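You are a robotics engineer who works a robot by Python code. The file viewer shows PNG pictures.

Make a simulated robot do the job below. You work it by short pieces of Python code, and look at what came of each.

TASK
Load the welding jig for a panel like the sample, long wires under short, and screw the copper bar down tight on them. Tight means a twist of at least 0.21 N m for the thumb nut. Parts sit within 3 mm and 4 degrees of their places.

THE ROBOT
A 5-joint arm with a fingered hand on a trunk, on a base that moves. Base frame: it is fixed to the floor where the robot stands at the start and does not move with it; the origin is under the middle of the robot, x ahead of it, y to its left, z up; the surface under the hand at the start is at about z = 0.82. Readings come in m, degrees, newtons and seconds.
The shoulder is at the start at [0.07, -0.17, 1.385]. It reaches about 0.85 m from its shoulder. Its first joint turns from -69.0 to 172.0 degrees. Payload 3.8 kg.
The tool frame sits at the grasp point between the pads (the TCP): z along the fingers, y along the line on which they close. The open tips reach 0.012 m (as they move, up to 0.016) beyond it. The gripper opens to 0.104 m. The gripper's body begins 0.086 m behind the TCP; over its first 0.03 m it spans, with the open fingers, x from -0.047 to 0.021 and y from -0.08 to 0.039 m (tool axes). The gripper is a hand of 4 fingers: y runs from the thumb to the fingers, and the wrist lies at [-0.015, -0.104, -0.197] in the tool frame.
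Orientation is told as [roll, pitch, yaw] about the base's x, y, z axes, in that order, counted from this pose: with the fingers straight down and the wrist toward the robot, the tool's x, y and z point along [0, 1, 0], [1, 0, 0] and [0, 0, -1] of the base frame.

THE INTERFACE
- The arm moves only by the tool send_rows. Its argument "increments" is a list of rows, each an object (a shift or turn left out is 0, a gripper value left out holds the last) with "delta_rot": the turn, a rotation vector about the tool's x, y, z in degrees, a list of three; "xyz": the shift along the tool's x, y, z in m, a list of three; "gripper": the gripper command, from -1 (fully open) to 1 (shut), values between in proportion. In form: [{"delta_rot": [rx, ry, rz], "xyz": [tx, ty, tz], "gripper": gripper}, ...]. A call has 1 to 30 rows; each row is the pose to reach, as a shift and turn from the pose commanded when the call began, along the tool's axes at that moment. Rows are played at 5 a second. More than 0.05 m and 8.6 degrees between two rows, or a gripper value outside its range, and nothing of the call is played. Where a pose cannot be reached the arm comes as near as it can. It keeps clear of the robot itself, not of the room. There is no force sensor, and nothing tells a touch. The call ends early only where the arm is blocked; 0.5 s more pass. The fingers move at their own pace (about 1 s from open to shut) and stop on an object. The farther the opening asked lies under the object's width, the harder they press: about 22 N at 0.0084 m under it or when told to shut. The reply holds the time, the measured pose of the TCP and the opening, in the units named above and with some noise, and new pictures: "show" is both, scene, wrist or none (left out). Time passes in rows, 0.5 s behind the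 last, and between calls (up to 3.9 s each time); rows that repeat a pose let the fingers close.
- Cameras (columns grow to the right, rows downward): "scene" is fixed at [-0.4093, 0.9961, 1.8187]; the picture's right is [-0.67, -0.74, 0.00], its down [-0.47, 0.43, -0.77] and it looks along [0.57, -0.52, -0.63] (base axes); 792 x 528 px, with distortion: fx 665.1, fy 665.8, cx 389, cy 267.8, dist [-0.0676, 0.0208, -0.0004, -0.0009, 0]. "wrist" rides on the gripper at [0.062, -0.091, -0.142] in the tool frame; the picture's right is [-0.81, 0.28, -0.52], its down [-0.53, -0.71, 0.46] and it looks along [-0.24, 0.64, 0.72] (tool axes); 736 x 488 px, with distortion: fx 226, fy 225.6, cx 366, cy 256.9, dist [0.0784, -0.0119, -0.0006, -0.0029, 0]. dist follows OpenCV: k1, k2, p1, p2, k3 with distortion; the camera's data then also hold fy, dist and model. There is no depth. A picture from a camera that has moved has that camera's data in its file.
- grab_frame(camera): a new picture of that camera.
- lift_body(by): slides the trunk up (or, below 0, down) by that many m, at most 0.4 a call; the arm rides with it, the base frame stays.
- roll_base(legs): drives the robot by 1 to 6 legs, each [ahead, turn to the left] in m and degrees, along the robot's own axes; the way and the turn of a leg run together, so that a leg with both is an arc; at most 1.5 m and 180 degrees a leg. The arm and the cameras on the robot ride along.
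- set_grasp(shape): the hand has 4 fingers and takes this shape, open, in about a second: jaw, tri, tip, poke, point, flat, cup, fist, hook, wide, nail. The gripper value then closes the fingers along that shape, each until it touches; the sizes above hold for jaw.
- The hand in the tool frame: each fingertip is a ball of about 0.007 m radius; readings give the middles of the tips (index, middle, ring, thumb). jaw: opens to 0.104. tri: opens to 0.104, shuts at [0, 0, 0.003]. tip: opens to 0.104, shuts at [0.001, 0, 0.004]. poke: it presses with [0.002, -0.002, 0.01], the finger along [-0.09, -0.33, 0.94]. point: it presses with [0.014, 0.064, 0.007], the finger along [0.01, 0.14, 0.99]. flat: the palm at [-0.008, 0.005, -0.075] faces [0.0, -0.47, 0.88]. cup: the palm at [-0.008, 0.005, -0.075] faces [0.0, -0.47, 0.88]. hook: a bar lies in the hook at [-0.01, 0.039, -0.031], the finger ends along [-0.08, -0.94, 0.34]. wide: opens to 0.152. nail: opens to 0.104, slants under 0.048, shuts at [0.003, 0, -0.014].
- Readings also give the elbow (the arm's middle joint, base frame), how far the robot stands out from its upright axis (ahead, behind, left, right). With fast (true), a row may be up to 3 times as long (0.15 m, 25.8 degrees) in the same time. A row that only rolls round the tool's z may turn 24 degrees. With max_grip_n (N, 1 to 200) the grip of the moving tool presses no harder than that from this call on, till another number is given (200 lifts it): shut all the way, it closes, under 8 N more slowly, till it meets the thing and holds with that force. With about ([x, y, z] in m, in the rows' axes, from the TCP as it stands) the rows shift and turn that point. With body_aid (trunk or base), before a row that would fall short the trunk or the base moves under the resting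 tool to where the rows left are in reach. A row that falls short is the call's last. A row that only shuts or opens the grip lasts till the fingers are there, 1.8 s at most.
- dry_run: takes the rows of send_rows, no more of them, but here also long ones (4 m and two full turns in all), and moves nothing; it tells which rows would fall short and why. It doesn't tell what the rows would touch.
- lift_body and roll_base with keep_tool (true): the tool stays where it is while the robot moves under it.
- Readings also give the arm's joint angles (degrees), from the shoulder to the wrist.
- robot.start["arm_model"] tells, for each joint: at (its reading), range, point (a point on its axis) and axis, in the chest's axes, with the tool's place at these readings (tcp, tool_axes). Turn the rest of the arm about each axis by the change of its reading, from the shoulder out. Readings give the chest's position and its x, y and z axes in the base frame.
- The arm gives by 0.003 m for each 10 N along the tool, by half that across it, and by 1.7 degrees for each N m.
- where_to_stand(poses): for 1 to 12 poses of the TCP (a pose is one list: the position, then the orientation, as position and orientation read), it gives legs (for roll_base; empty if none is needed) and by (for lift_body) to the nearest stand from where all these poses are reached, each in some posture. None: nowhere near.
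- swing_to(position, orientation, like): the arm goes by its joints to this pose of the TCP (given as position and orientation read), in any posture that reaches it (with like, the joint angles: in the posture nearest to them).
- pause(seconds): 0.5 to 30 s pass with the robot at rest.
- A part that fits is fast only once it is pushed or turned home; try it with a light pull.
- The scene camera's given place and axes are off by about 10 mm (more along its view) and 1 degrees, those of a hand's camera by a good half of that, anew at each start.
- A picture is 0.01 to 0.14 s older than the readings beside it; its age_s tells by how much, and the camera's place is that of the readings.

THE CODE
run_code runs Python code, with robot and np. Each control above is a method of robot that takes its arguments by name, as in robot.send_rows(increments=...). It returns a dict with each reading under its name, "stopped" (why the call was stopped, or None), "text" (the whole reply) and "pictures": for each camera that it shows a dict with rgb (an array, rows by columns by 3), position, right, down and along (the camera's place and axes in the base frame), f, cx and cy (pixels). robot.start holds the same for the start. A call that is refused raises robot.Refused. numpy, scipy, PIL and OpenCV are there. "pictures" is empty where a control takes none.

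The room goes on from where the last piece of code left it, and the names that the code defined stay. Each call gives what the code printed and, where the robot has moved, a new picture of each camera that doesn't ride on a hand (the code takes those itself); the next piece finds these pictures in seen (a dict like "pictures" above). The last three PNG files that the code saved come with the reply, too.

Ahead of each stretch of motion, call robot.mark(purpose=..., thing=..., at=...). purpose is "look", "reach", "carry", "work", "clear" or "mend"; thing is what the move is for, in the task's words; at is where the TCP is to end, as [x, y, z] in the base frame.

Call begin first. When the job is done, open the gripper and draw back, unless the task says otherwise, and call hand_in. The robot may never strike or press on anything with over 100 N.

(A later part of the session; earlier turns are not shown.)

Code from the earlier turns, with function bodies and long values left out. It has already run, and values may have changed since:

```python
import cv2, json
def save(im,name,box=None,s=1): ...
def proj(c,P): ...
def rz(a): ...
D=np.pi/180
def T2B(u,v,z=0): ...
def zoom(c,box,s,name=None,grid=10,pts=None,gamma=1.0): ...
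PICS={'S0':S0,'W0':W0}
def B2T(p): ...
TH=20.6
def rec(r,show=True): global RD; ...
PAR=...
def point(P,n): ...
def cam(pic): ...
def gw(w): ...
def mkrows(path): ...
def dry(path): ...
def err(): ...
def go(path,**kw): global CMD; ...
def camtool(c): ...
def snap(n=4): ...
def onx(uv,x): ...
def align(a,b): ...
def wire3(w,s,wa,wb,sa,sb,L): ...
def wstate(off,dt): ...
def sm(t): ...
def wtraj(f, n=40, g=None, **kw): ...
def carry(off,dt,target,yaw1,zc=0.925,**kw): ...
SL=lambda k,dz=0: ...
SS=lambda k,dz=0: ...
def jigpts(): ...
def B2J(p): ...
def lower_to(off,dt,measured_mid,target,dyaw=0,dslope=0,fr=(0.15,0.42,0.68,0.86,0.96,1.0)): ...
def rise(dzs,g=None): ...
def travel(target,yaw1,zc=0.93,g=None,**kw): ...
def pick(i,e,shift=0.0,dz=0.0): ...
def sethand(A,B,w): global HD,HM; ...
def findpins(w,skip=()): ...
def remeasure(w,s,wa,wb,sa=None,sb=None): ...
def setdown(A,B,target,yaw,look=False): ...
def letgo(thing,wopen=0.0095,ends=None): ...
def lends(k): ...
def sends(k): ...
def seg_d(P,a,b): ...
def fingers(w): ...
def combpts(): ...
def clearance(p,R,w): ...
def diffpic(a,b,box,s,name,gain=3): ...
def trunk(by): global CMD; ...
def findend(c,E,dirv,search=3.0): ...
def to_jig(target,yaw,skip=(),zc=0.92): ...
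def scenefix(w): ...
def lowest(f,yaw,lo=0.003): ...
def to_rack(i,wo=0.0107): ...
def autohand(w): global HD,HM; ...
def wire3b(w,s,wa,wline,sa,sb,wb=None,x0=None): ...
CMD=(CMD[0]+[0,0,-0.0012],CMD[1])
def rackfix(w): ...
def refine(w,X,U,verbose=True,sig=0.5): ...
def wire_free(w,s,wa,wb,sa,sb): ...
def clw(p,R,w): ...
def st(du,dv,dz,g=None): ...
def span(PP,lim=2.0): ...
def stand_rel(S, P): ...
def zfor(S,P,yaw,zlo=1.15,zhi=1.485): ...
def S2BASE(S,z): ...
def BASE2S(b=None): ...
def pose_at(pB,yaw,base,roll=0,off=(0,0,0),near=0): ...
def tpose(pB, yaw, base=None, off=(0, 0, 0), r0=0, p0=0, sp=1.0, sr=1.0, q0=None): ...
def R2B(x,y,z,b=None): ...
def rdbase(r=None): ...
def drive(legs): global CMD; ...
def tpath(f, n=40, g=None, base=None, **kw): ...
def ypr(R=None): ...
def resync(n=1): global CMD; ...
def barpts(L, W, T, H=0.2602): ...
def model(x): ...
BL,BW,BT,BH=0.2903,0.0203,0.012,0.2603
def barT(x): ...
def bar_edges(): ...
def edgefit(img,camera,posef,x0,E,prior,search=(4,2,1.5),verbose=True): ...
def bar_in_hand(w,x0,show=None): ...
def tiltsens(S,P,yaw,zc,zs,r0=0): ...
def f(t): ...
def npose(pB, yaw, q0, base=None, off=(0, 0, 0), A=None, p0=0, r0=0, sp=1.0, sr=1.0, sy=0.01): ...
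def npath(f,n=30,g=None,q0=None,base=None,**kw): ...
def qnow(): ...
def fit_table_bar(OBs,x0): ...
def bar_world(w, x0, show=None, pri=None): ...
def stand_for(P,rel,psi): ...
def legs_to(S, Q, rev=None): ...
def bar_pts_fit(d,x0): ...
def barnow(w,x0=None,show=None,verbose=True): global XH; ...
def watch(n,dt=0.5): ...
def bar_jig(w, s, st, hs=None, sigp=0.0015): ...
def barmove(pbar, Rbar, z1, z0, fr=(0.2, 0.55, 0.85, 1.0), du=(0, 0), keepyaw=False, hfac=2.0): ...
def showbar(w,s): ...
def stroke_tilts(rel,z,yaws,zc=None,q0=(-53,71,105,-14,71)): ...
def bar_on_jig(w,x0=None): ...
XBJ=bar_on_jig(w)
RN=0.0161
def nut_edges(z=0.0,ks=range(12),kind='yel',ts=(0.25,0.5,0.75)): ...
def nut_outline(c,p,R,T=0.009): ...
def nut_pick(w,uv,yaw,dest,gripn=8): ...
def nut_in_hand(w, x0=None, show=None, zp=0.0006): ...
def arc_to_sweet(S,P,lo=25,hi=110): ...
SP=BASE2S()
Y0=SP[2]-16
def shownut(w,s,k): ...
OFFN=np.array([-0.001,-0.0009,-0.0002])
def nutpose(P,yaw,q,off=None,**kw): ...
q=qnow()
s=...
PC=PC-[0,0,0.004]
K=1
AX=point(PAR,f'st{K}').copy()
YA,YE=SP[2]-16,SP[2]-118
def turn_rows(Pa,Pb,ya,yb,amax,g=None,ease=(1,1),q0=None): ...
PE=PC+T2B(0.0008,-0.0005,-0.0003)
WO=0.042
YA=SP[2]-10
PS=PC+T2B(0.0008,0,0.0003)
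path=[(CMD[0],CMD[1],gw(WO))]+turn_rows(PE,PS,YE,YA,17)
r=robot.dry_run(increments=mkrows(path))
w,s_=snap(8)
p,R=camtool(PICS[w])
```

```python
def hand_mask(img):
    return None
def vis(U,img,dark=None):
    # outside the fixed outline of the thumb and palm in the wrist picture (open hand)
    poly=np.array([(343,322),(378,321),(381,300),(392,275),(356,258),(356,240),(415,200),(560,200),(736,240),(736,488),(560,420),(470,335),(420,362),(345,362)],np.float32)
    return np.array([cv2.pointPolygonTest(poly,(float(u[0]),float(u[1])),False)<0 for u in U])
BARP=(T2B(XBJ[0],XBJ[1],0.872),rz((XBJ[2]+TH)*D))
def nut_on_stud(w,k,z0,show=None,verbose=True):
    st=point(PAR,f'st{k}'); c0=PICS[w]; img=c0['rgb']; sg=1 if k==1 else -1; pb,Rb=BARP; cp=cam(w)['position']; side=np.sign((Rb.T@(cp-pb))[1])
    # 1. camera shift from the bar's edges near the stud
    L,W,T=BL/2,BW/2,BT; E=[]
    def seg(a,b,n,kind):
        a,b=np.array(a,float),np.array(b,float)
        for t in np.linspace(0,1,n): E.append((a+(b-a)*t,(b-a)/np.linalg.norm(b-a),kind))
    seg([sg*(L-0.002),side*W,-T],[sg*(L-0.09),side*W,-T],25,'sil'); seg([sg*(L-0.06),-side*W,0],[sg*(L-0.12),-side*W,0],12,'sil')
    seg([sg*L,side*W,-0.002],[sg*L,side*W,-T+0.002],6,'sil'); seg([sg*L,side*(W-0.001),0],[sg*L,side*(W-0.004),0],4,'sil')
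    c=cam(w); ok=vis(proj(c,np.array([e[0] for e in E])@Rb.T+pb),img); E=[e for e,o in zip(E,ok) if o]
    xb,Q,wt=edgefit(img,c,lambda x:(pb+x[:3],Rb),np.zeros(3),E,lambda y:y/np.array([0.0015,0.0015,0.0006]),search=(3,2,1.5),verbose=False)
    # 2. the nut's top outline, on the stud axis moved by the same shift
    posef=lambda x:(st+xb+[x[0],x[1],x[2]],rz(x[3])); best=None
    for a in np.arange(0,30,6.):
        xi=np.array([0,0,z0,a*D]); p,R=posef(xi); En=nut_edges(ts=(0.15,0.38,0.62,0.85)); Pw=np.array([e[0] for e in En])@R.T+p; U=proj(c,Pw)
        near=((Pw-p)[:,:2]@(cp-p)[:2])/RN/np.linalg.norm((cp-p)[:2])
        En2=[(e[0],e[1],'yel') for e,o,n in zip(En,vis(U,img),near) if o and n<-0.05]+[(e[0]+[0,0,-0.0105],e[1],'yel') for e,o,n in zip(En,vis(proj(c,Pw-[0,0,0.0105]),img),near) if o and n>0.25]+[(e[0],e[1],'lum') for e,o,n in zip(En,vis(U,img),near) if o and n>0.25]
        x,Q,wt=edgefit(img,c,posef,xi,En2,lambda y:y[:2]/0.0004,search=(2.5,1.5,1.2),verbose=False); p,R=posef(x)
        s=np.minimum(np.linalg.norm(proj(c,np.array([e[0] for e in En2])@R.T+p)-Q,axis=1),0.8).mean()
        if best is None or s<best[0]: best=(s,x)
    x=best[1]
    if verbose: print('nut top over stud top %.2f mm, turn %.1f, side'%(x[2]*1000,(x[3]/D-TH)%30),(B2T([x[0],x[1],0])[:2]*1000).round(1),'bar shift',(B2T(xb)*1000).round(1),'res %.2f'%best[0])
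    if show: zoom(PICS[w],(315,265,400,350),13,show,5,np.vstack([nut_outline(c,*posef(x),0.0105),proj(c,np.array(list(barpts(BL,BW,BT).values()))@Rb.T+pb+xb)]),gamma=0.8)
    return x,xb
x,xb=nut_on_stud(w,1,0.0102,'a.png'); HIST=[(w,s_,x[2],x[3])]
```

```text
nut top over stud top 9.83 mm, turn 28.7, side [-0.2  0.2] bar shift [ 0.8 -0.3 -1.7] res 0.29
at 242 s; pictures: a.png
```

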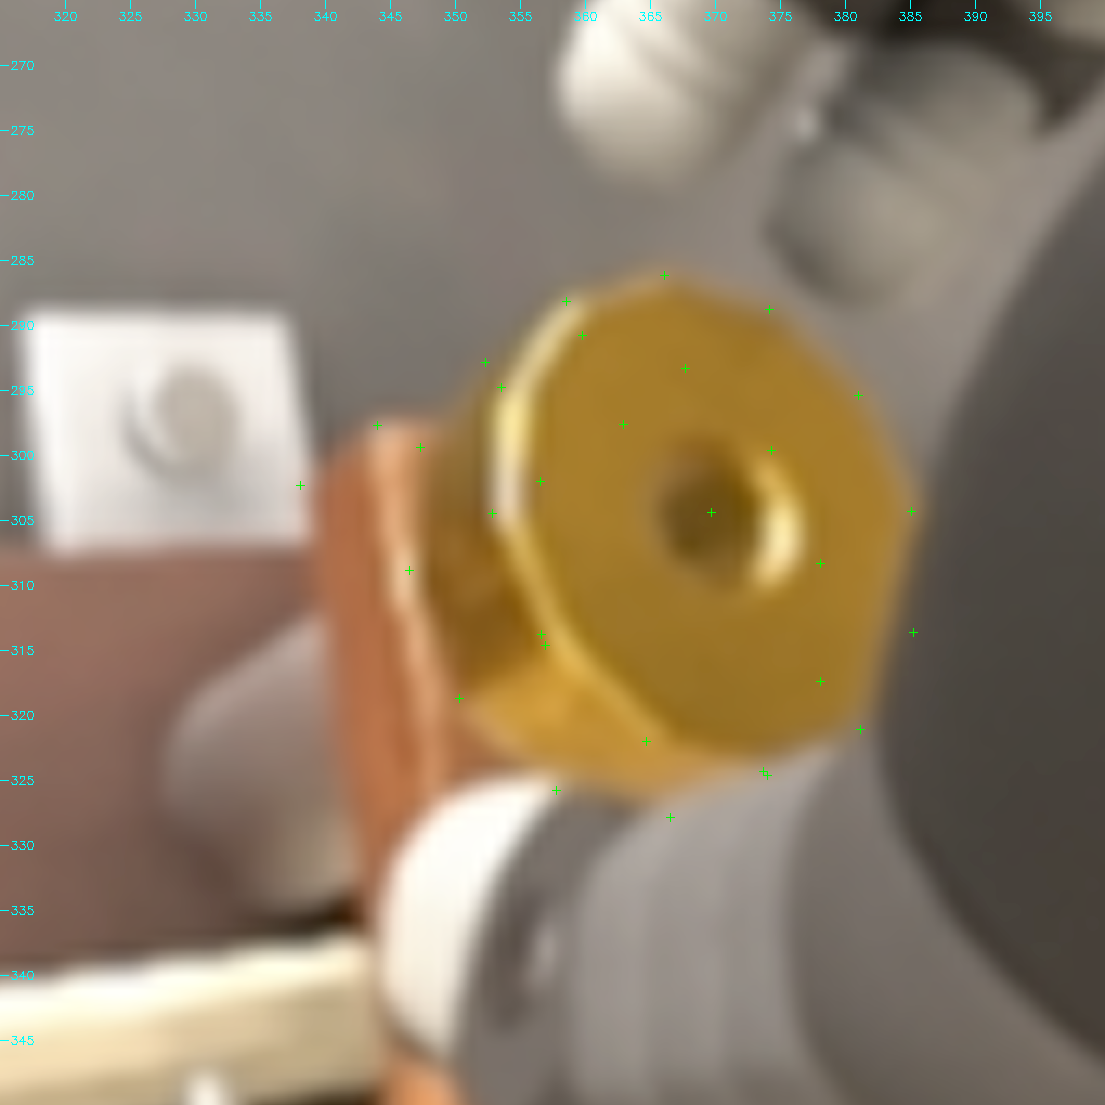

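```python
OFFN=np.array([0.0,-0.0005,-0.0003]); EE=np.array([0.0013,0.0008,0.0018])
YA,YE=SP[2]-8,SP[2]-122
def gp(ztop): return AX+[0,0,ztop-0.005]-T2B(*EE)
def cycle(z0,z1,gripn=10,ya=None,ye=None,amax=15,back=True,aback=19):
    ya=YA if ya is None else ya; ye=YE if ye is None else ye; q=qnow(); s=nutpose(gp(z0),ya,q); path=[]
    if np.linalg.norm(s[0]-CMD[0])>0.0006 or abs(ypr()[0]-ya)>0.3: path.append((s[0],s[1],None))
    else: s=CMD
    path.append((s[0],s[1],1.0))
    a=turn_rows(gp(z0),gp(z1),ya,ye,amax); path+=a; qe=npath.q
    if back:
        path+=[(a[-1][0],a[-1][1],None),(a[-1][0],a[-1][1],gw(WO))]+turn_rows(gp(z1),gp(z1),ye,YA,aback,q0=qe)
    r=robot.dry_run(increments=mkrows(path)); assert 'would fall short' not in r['text'],r['text']
    t0=RD['time']; r=rec(robot.send_rows(increments=mkrows(path),fast=True,max_grip_n=gripn),False)
    global_set(path); e=err(); print(len(path),'rows',round(r['time']-t0,1),'s stopped',r['stopped'],'w',r['gripper_width'],'off',B2T(e[0]).round(1),e[1].round(1))
    return r
def global_set(path):
    global CMD
    CMD=(np.array(path[-1][0]),path[-1][1])
def look(z0,show=None):
    w,s=snap(6); x,xb=nut_on_stud(w,K,z0,show); HIST.append((w,s,x[2],x[3])); return w,s,x[2]
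robot.mark(purpose='work',thing='thumb nut',at=(AX+[0,0,0.004]).tolist())
ZN=0.0100
cycle(ZN,ZN-0.0005); w,s_,z=look(ZN-0.0004,'a.png')
cycle(ZN-0.0004,ZN-0.001); w,s_,z=look(ZN-0.0008,'b.png')
o=[zoom(PICS[h[1]],(440,280,468,312),14,None,5) for h in HIST]; save(np.hstack(o),'c.png')
```

```text
22 rows 6.1 s stopped None w 0.042 off [0.9 0.3 2.2] [0.  0.1 0.3]
pictures 95
nut top over stud top 8.85 mm, turn 10.5, side [0.2 0.4] bar shift [-0.2  0.1 -2.1] res 0.38
21 rows 5.9 s stopped None w 0.0429 off [1.3 1.2 2.2] [-0.1 -0.1  0.4]
pictures 96
nut top over stud top 4.44 mm, turn 21.6, side [3.8 1.8] bar shift [ 1.1 -0.2  0. ] res 0.61
at 254 s; pictures: scene, a.png, b.png, c.png
```

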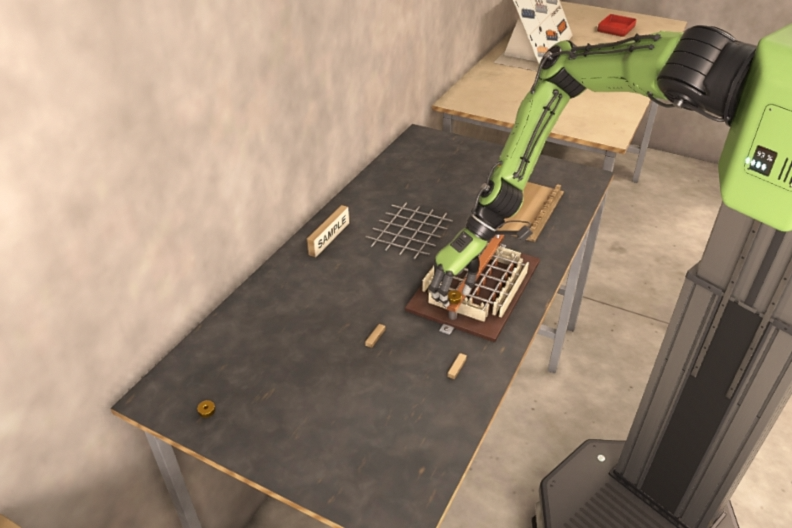

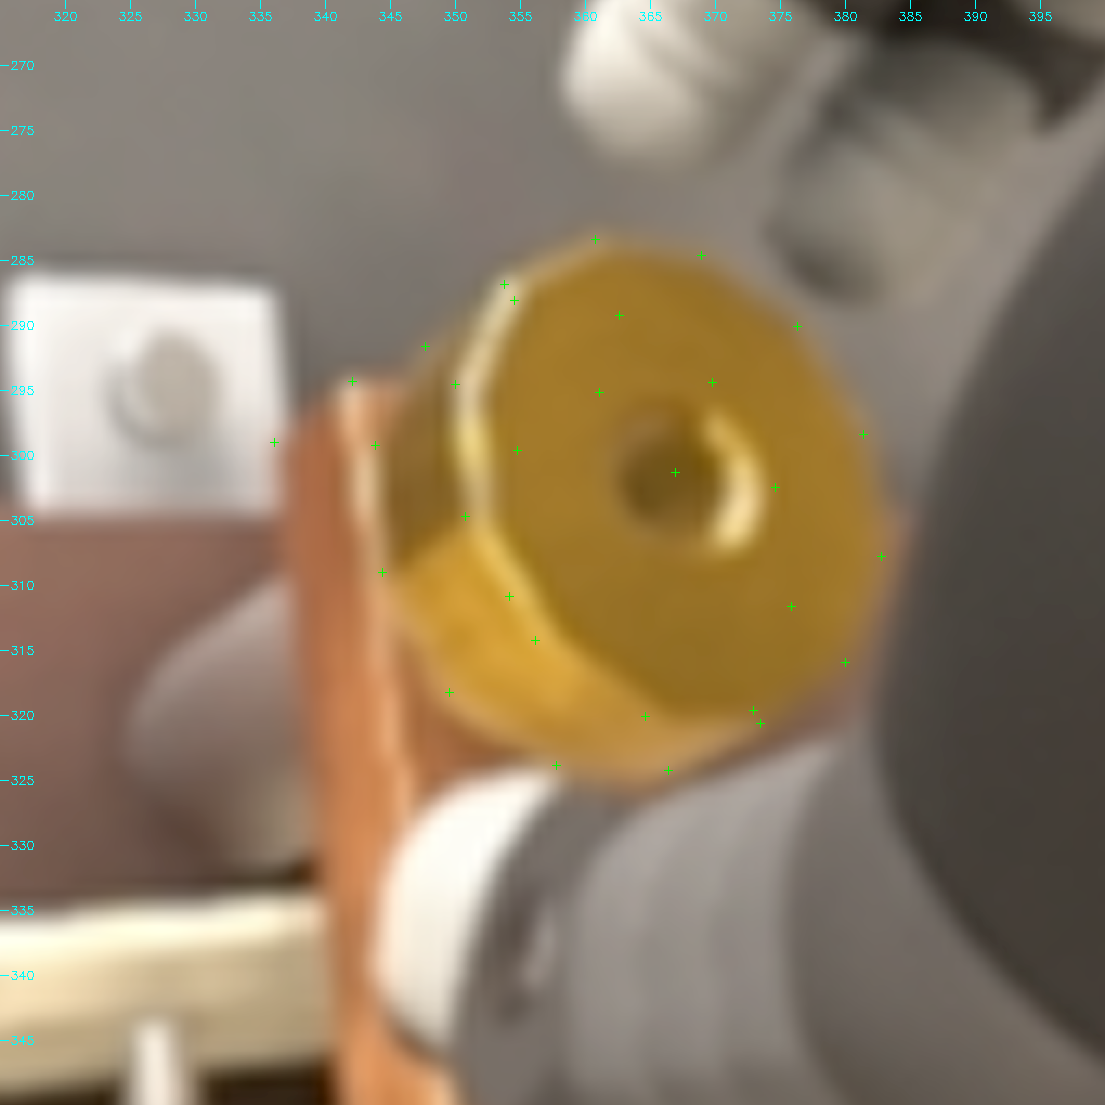

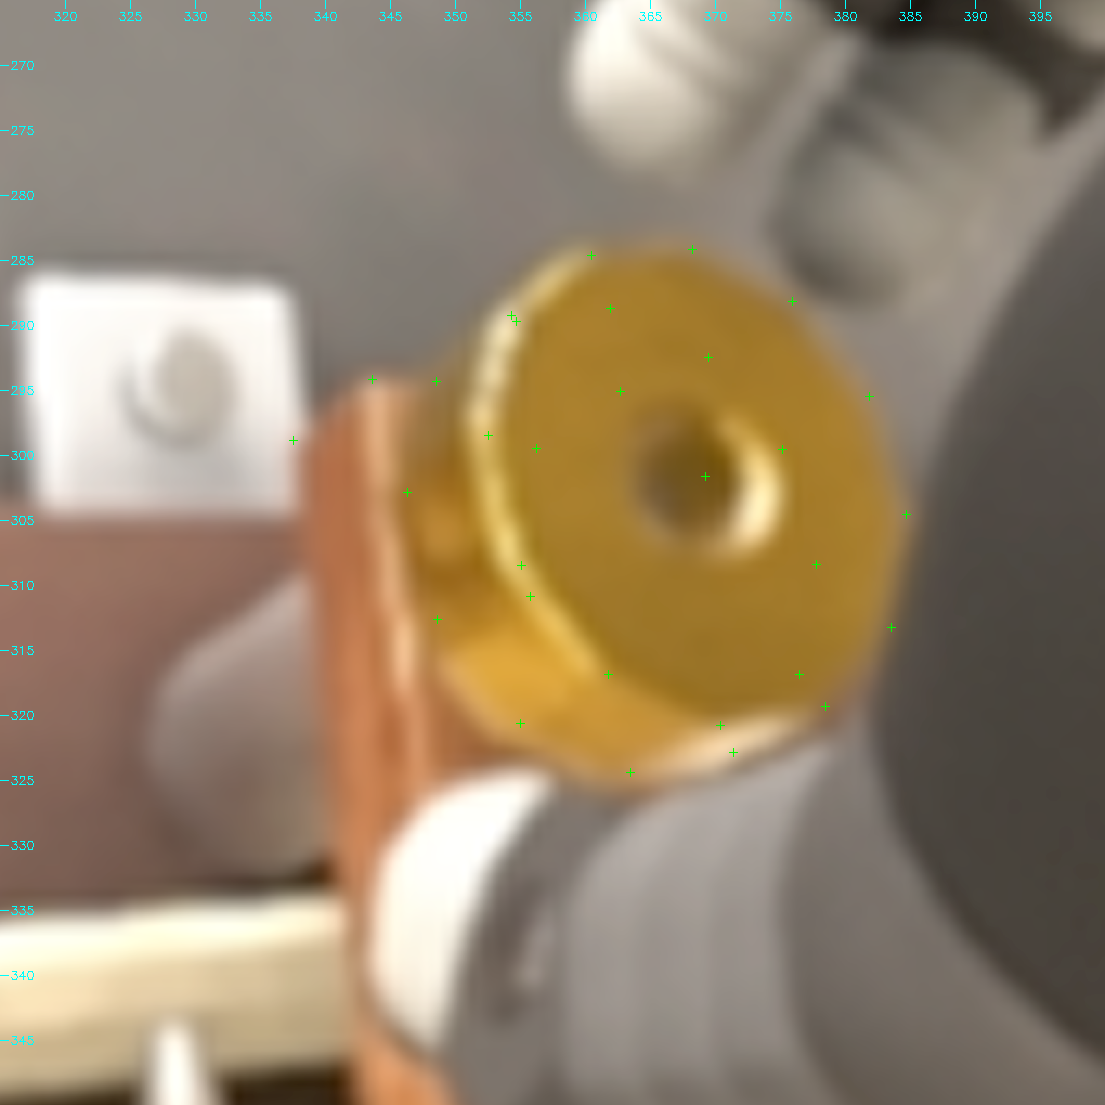

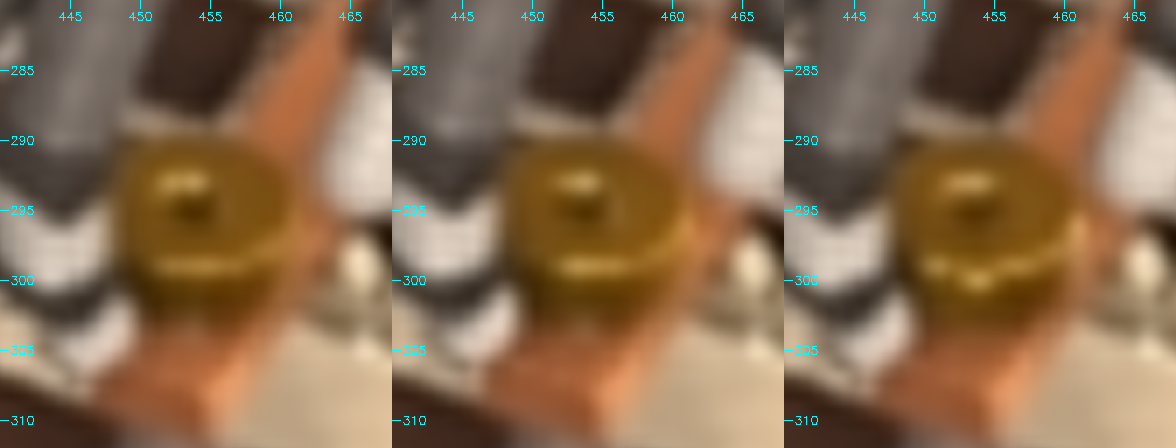

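```python
def strip(keys,box,s,name,gamma=0.8):
    ims=[zoom(PICS[k],box,s,None,0,gamma=gamma) for k in keys]
    for im,k in zip(ims,keys): cv2.putText(im,k,(5,15),0,0.5,(0,255,255),1)
    save(np.hstack(ims),name)
strip(['W94','W95','W96'],(320,265,400,345),7,'a.png')
strip(['S94','S95','S96'],(436,276,472,316),14,'b.png')
zoom(PICS['W96'],(0,0,736,488),1.5,'c.png',50)
```

```text
at 254 s; pictures: a.png, b.png, c.png
```

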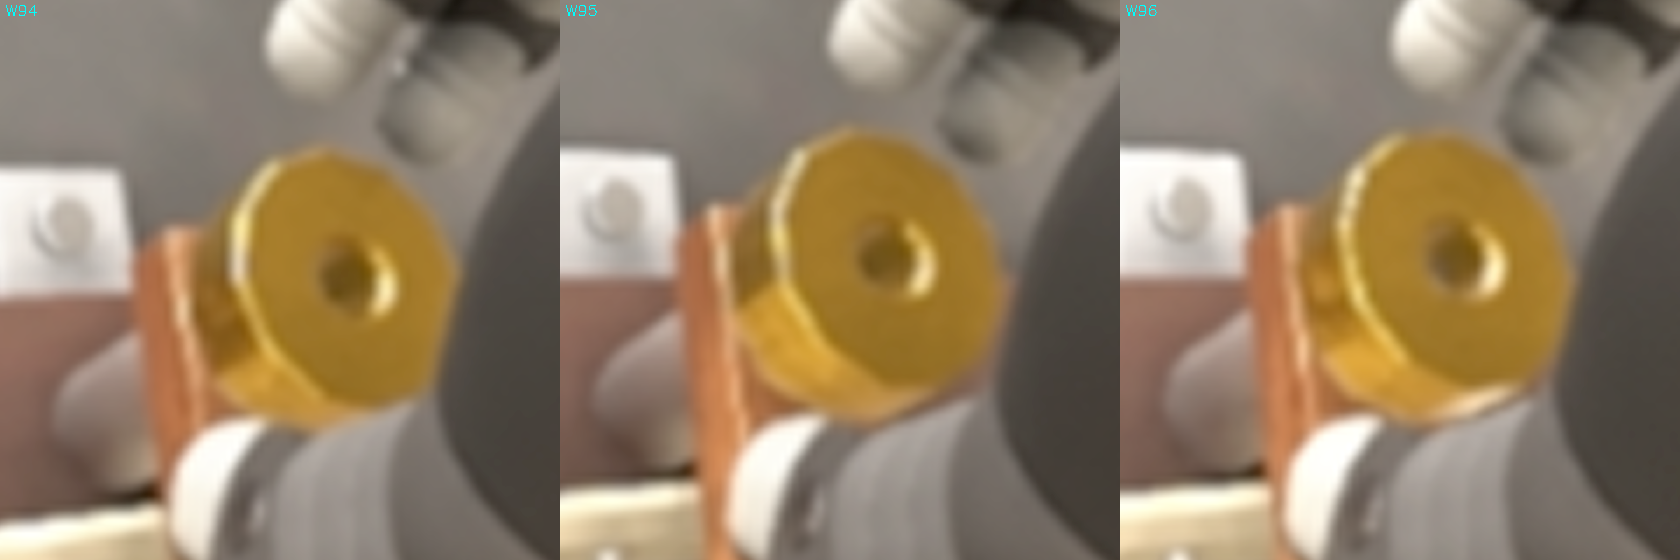

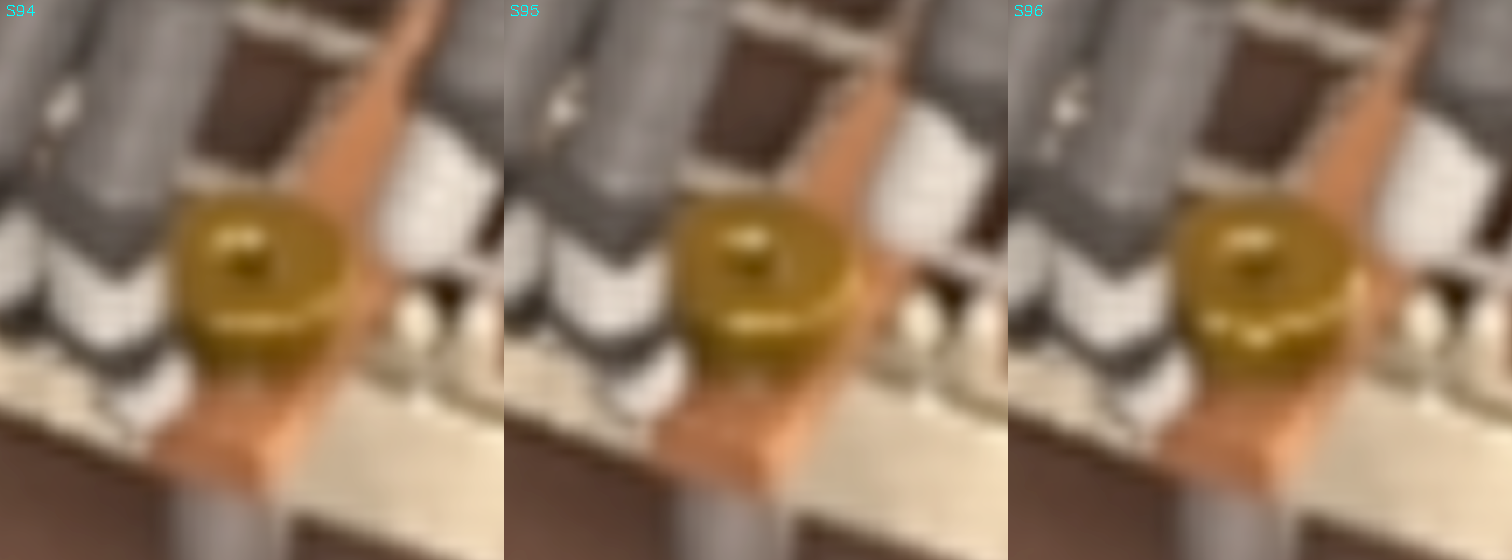

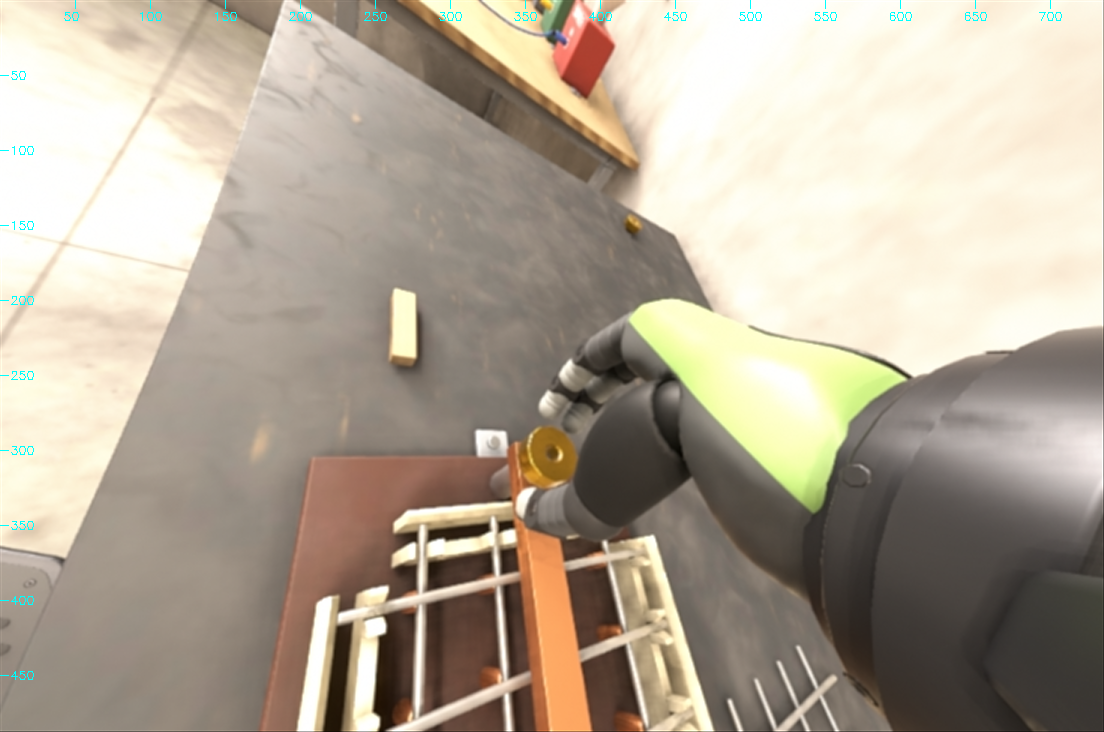

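```python
def yel(im):
    im=im.astype(float); R,G,B=im[...,0],im[...,1],im[...,2]
    return (G-B)/(R+G+B+1)
for k in ['S93','S94','S95','S96']:
    im=PICS[k]['rgb']; y=yel(im)
    print(k); 
    print(np.round(y[286:307,452:456].mean(1),3))
```

```text
S93
[0.037 0.033 0.04  0.064 0.125 0.187 0.206 0.175 0.164 0.149 0.142 0.144 0.139 0.106 0.105 0.082 0.062 0.058 0.061 0.078 0.107]
S94
[0.078 0.09  0.08  0.082 0.157 0.244 0.236 0.178 0.255 0.338 0.297 0.286 0.272 0.199 0.287 0.319 0.256 0.179 0.134 0.127 0.127]
S95
[0.08  0.09  0.075 0.071 0.143 0.24  0.244 0.18  0.256 0.328 0.281 0.289 0.277 0.195 0.287 0.32  0.257 0.188 0.143 0.133 0.131]
S96
[0.078 0.094 0.076 0.074 0.133 0.225 0.236 0.172 0.236 0.323 0.29  0.287 0.3   0.241 0.223 0.295 0.288 0.235 0.17  0.142 0.133]
at 254 s; pictures: none, as the robot has not moved
```

```python
robot.mark(purpose='work',thing='thumb nut',at=gp(0.008).tolist())
ZN=0.0091
keys=['96']
for i in range(3):
    cycle(ZN,ZN-0.0005); ZN-=0.0004
    w,s=snap(8); keys.append(w[1:])
strip(['W'+k for k in keys],(320,265,400,345),5,'a.png')
strip(['S'+k for k in keys],(436,276,472,316),11,'b.png')
for k in keys: print(k,np.round(yel(PICS['S'+k]['rgb'])[286:307,452:456].mean(1),3))
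```

```text
21 rows 6.1 s stopped None w 0.0411 off [2.8 0.8 2.1] [-0.1 -0.1  0.1]
pictures 97
21 rows 5.9 s stopped None w 0.0427 off [ 1.7 -0.4  3.4] [-0.1  0.3 -0.1]
pictures 98
21 rows 6.4 s stopped None w 0.0416 off [1.  0.4 1.8] [-0.  -0.   0.2]
pictures 99
96 [0.078 0.094 0.076 0.074 0.133 0.225 0.236 0.172 0.236 0.323 0.29  0.287 0.3   0.241 0.223 0.295 0.288 0.235 0.17  0.142 0.133]
97 [0.077 0.086 0.076 0.07  0.13  0.224 0.265 0.217 0.252 0.342 0.315 0.276 0.302 0.265 0.203 0.283 0.299 0.244 0.181 0.151 0.136]
98 [0.077 0.089 0.072 0.067 0.124 0.213 0.267 0.24  0.23  0.325 0.325 0.275 0.304 0.268 0.187 0.283 0.32  0.255 0.187 0.152 0.134]
99 [0.079 0.089 0.071 0.064 0.122 0.207 0.266 0.247 0.212 0.319 0.349 0.293 0.306 0.28  0.188 0.292 0.328 0.251 0.192 0.153 0.137]
at 272 s; pictures: scene, a.png, b.png
```

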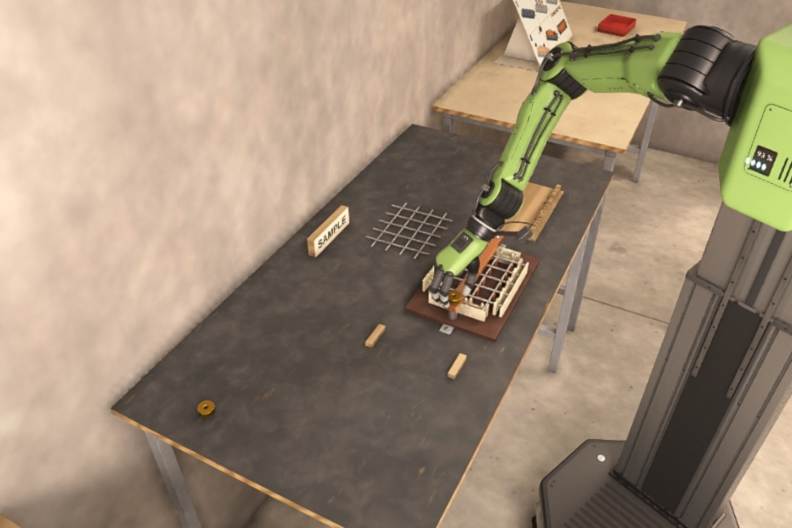

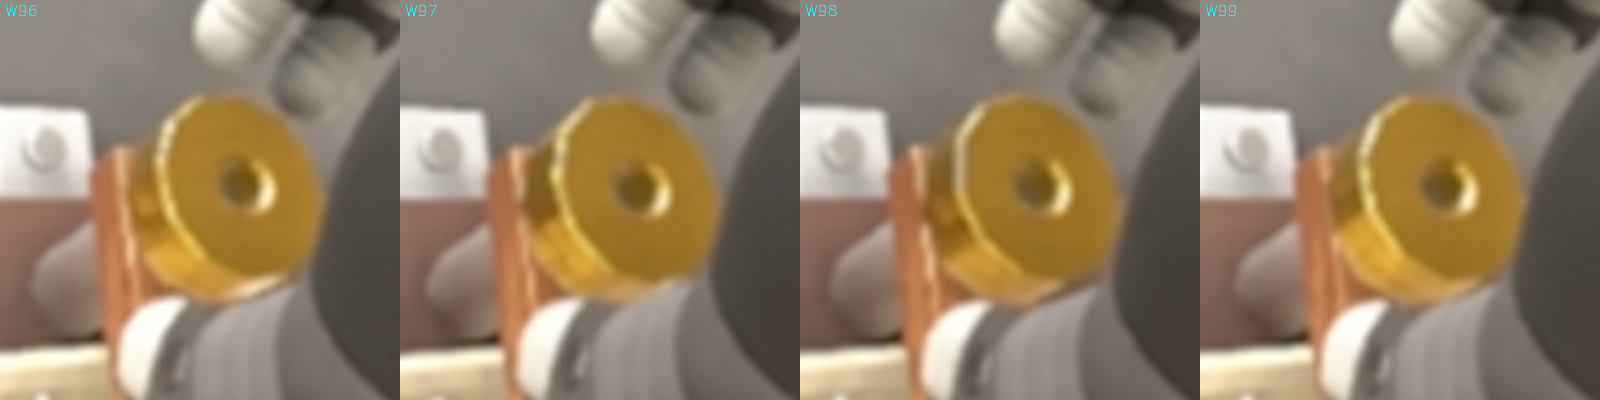

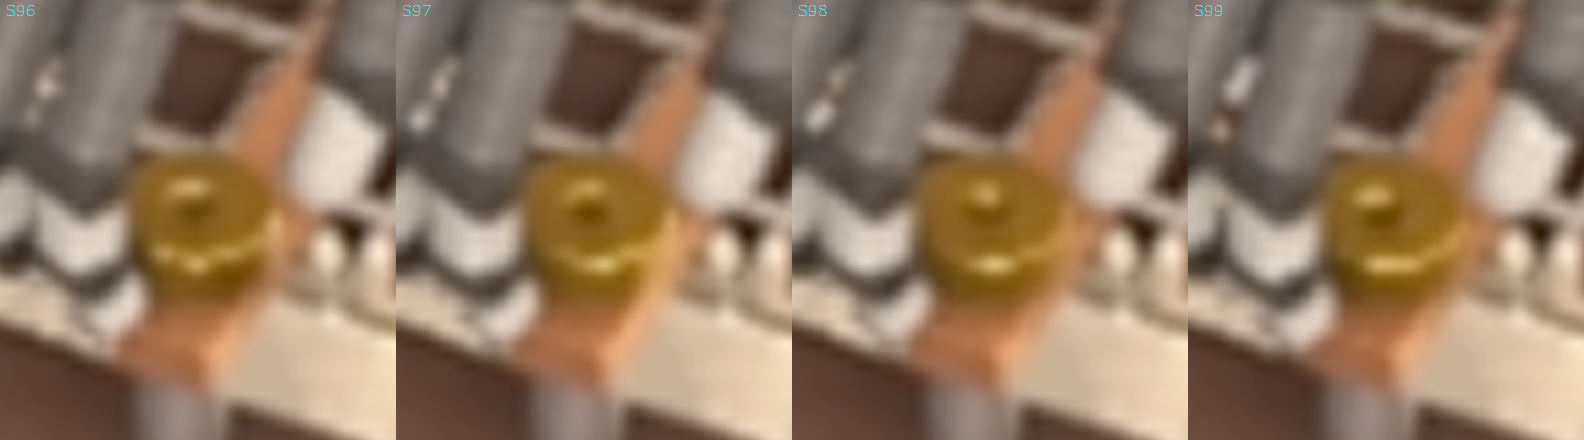

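```python
from scipy import ndimage as ndi, optimize as opt
def shift_of(a,b,box,x0=(0,0),feat=None,rng=4):
    f=(lambda im:im.astype(float)) if feat is None else feat
    A=f(a); B=f(b)
    if A.ndim==2: A=A[...,None];B=B[...,None]
    ys,xs=np.mgrid[box[1]:box[3],box[0]:box[2]].astype(float); T=A[box[1]:box[3],box[0]:box[2]]
    Bs=[ndi.spline_filter(B[...,c]) for c in range(B.shape[2])]
    def res(d): return (np.stack([ndi.map_coordinates(bb,[ys+d[1],xs+d[0]],prefilter=False) for bb in Bs],-1)-T).ravel()
    best=min(((np.abs(res((x0[0]+i,x0[1]+j))).mean(),(x0[0]+i,x0[1]+j)) for i in range(-rng,rng+1) for j in range(-rng,rng+1)))
    r=opt.least_squares(res,best[1],loss='soft_l1',f_scale=best[0]+1e-6); return r.x,np.abs(r.fun).mean()
ref=PICS['W96']['rgb']
for k in range(94,100):
    im=PICS[f'W{k}']['rgb']
    a,ra=shift_of(ref,im,(334,288,345,312)); b,rb=shift_of(ref,im,(361,293,379,311)); c,rc=shift_of(ref,im,(356,279,386,296),feat=yel); t,rt=shift_of(ref,im,(314,282,336,304))
    print(k,'bar',a.round(2),'tab',t.round(2),'hole',b.round(2),'edge',c.round(2),'| hole-bar',(b-a).round(2),'along mm %.2f'%((b-a)@[0.86,-0.52]/0.75),'edge-bar',(c-a).round(2))
ref=PICS['S96']['rgb']
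for k in range(94,100):
    im=PICS[f'S{k}']['rgb']
    b,rb=shift_of(ref,im,(450,287,461,306),feat=yel,rng=1); t,rt=shift_of(ref,im,(436,320,456,336),rng=1)
    print(k,b.round(2),t.round(2))
st=point(PAR,'st1'); print(proj(cam('W99'),[st,st+[0,0,0.01]]),proj(cam('S99'),[st,st+[0,0,0.01]]))
```

```text
94 bar [0.34 2.8 ] tab [0.36 2.67] hole [1.7  2.72] edge [1.74 2.77] | hole-bar [ 1.36 -0.07] along mm 1.62 edge-bar [ 1.4  -0.02]
95 bar [-1.47 -0.13] tab [-1.02  0.16] hole [-1.4  -0.03] edge [-1.18 -0.05] | hole-bar [0.07 0.1 ] along mm 0.01 edge-bar [0.29 0.08]
96 bar [0. 0.] tab [0. 0.] hole [0. 0.] edge [0. 0.] | hole-bar [0. 0.] along mm 0.00 edge-bar [0. 0.]
97 bar [-0.81  0.04] tab [-0.58  0.28] hole [-0.79  0.88] edge [-0.72  0.56] | hole-bar [0.02 0.84] along mm -0.56 edge-bar [0.09 0.52]
98 bar [-0.56 -0.18] tab [-0.17  0.11] hole [-0.78  0.4 ] edge [-0.56  0.2 ] | hole-bar [-0.22  0.58] along mm -0.65 edge-bar [0.   0.38]
99 bar [0.64 0.03] tab [0.54 0.06] hole [0.42 0.48] edge [0.4  0.31] | hole-bar [-0.22  0.44] along mm -0.56 edge-bar [-0.24  0.28]
94 [ 0.13 -0.27] [-0.  0.]
95 [-0.01 -0.16] [0.   0.01]
96 [0. 0.] [0. 0.]
97 [-0.16  0.15] [-0.  0.]
98 [-0.08  0.26] [0. 0.]
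99 [-0.01  0.37] [-0.  0.]
[[362.5399 303.8018]
 [369.0908 299.6107]] [[453.663  298.0465]
 [453.9315 294.4749]]
at 272 s; pictures: none, as the robot has not moved
```

```python
def prog(k,ref='96'):
    im=PICS[f'S{k}']['rgb']; b,_=shift_of(PICS['S'+ref]['rgb'],im,(450,287,461,306),feat=yel,rng=2)
    r=PICS['W'+ref]['rgb']; im=PICS[f'W{k}']['rgb']
    t,_=shift_of(r,im,(314,282,336,304)); bar,_=shift_of(r,im,(362,455,385,486),x0=t,rng=3); bl,_=shift_of(r,im,(350,440,368,486),x0=t,rng=3); wi,_=shift_of(r,im,(318,440,345,486),x0=t,rng=3)
    print(k,'nut down px',b.round(2),'mm %.2f'%(b[1]/0.357),'| bar vs wires px',(bl-wi).round(2))
for k in range(94,100): prog(k)
keys=['99']
for i in range(5):
    cycle(ZN,ZN-0.0005); ZN-=0.00037
    w,s=snap(8); keys.append(w[1:]); prog(w[1:])
strip(['W'+k for k in keys],(325,270,395,340),4,'a.png')
strip(['S'+k for k in keys],(436,276,472,316),8,'b.png')
```

```text
94 nut down px [ 0.13 -0.27] mm -0.75 | bar vs wires px [-0.21 -1.28]
95 nut down px [-0.01 -0.16] mm -0.45 | bar vs wires px [ 0.19 -0.15]
96 nut down px [0. 0.] mm 0.00 | bar vs wires px [0. 0.]
97 nut down px [-0.16  0.15] mm 0.43 | bar vs wires px [ 0.3  -0.39]
98 nut down px [-0.08  0.26] mm 0.74 | bar vs wires px [ 0.37 -0.44]
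99 nut down px [-0.01  0.37] mm 1.04 | bar vs wires px [ 0.35 -0.28]
21 rows 6.5 s stopped None w 0.0414 off [1.2 0.3 2. ] [0.4 0.1 0.1]
pictures 100
100 nut down px [-0.03  0.5 ] mm 1.41 | bar vs wires px [ 0.62 -0.47]
21 rows 5.9 s stopped None w 0.041 off [1.1 0.7 2.8] [0.3 0.1 0.1]
pictures 101
101 nut down px [-0.08  0.53] mm 1.49 | bar vs wires px [ 0.57 -0.4 ]
21 rows 6.3 s stopped None w 0.0423 off [0.1 1.5 3.1] [ 0.3 -0.   0.3]
pictures 102
102 nut down px [-0.01  0.74] mm 2.07 | bar vs wires px [ 0.98 -1.  ]
21 rows 5.9 s stopped None w 0.0434 off [1.3 0.3 1.5] [ 0.2 -0.2  0.1]
pictures 103
103 nut down px [-0.1   0.87] mm 2.44 | bar vs wires px [ 0.57 -0.38]
21 rows 6.0 s stopped None w 0.0423 off [1.  1.3 2.9] [ 0.3 -0.2  0.1]
pictures 104
104 nut down px [-0.09  1.14] mm 3.19 | bar vs wires px [ 0.79 -2.72]
at 303 s; pictures: scene, a.png, b.png
```

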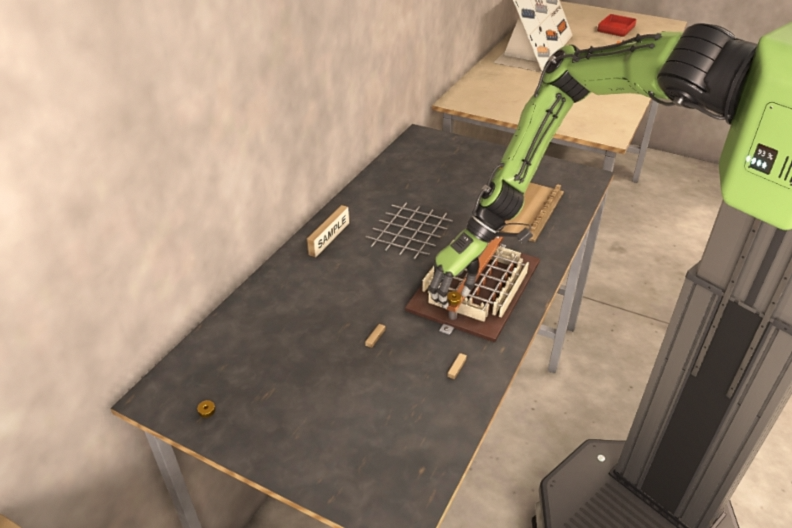

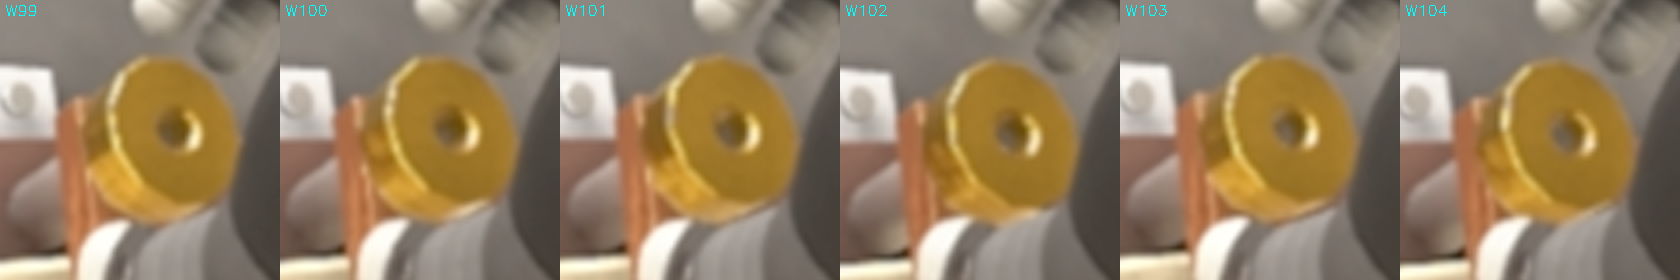

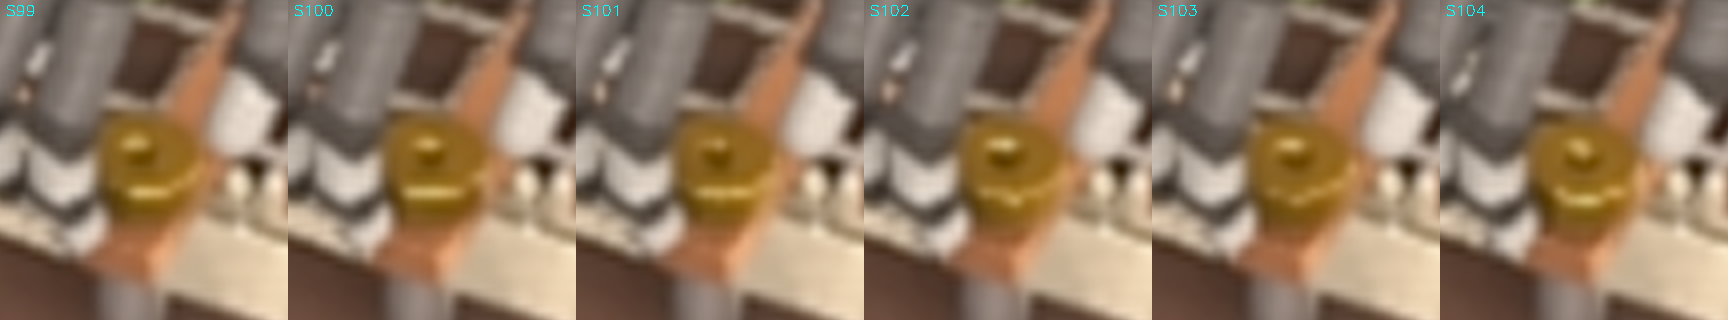

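```python
strip(['S96','S103','S104'],(470,222,520,292),11,'a.png')
strip(['W96','W103','W104'],(300,380,420,488),4.5,'b.png')
def barlift(k,ref='96'):
    b,r=shift_of(PICS['S'+ref]['rgb'],PICS[f'S{k}']['rgb'],(486,246,503,264),rng=2); return b
for k in range(97,105): print(k,barlift(k).round(2))
```

```text
97 [ 0. -0.]
98 [ 0. -0.]
99 [ 0. -0.]
100 [ 0. -0.]
101 [ 0. -0.]
102 [ 0. -0.]
103 [ 0. -0.]
104 [ 0. -0.]
at 303 s; pictures: a.png, b.png
```

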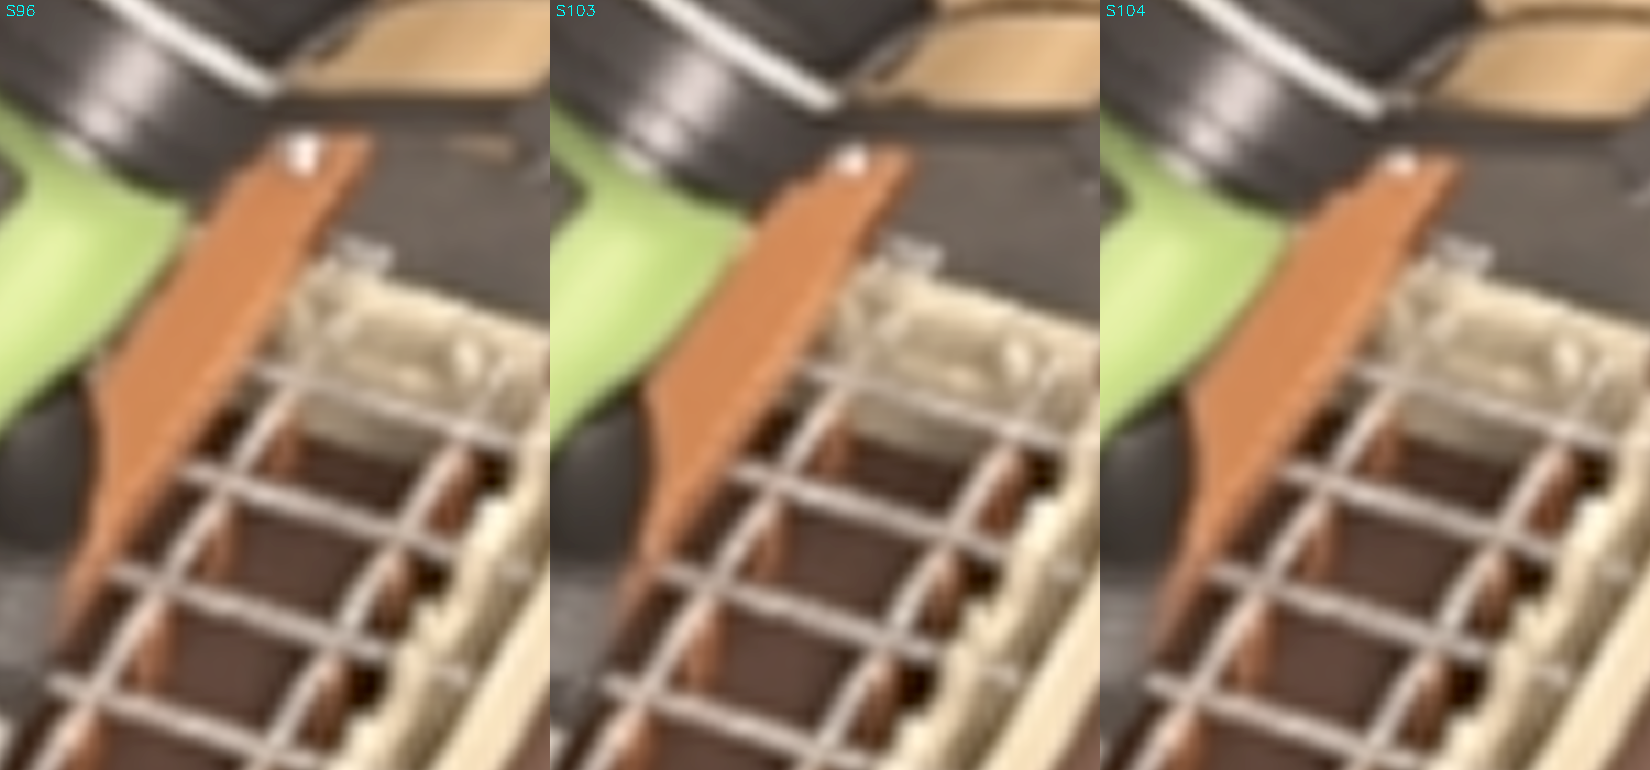

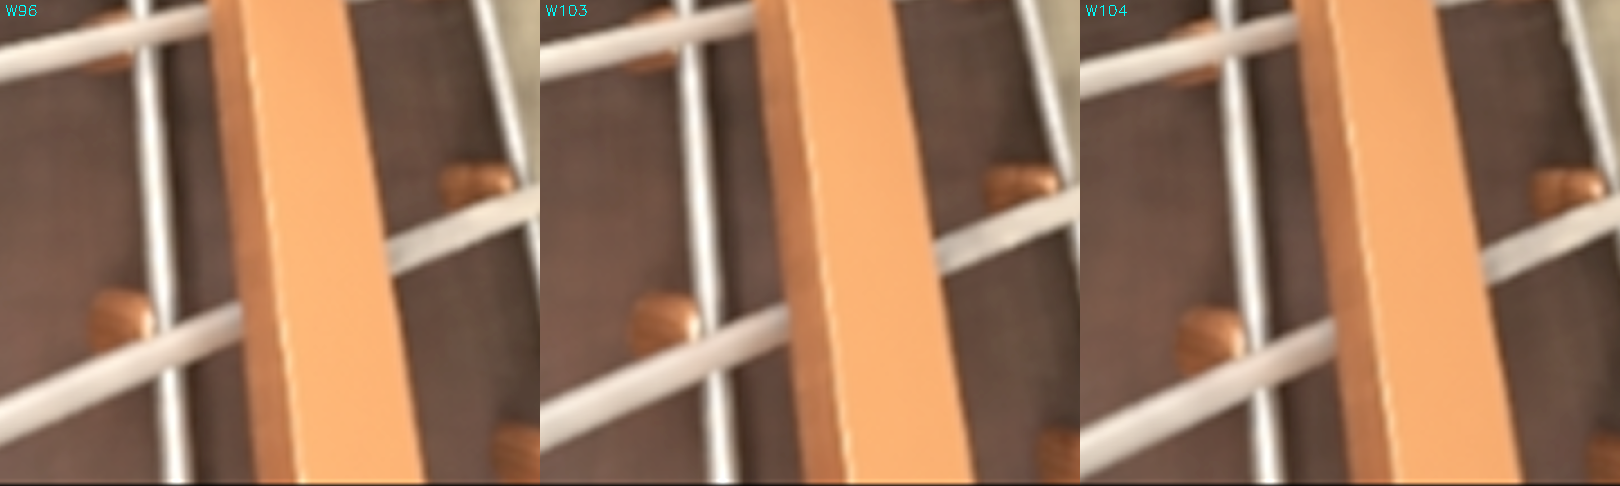

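```python
def red(im):
    im=im.astype(float); return (im[...,0]-im[...,2])
def baredge(k,rows=range(240,246)):
    im=red(PICS[f'S{k}']['rgb']); out=[]
    for y in rows:
        x0=int(round(502.5-(y-238)*0.55)); seg=im[y,x0-6:x0+4]; out.append(x0-6+(seg-seg[-1]).sum()/(seg[0]-seg[-1]))
    return np.array(out)
def barshift(k,ref='96',box=(491,240,504,246)):
    A=PICS['S'+ref]['rgb']; B=PICS[f'S{k}']['rgb']; a=red(A)[box[1]:box[3],box[0]:box[2]]; ys,xs=np.mgrid[box[1]:box[3],box[0]:box[2]].astype(float); Bb=red(B)
    r=opt.least_squares(lambda d:(ndi.map_coordinates(Bb,[ys+d[0],xs])-a).ravel(),[0.01]); return r.x[0]
print([round(barshift(k),2) for k in range(97,105)])
keys=['104']
for i in range(2):
    cycle(ZN,ZN-0.0005); ZN-=0.00037
    w,s=snap(8); keys.append(w[1:]); prog(w[1:]); b=barshift(w[1:]); print('bar far end px',round(b,2))
    if abs(b)>0.12: break
strip(['W'+k for k in keys],(325,270,395,340),7,'a.png')
strip(['S'+k for k in keys],(436,222,520,316),6,'b.png')
```

```text
[np.float64(0.0), np.float64(-0.01), np.float64(0.02), np.float64(0.11), np.float64(0.16), np.float64(0.35), np.float64(0.32), np.float64(0.47)]
21 rows 6.4 s stopped None w 0.0402 off [1.2 1.4 3.4] [ 0.3 -0.3  0.3]
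pictures 105
105 nut down px [-0.33  1.36] mm 3.81 | bar vs wires px [ 0.9 -2. ]
bar far end px 0.23
at 309 s; pictures: scene, a.png, b.png
```

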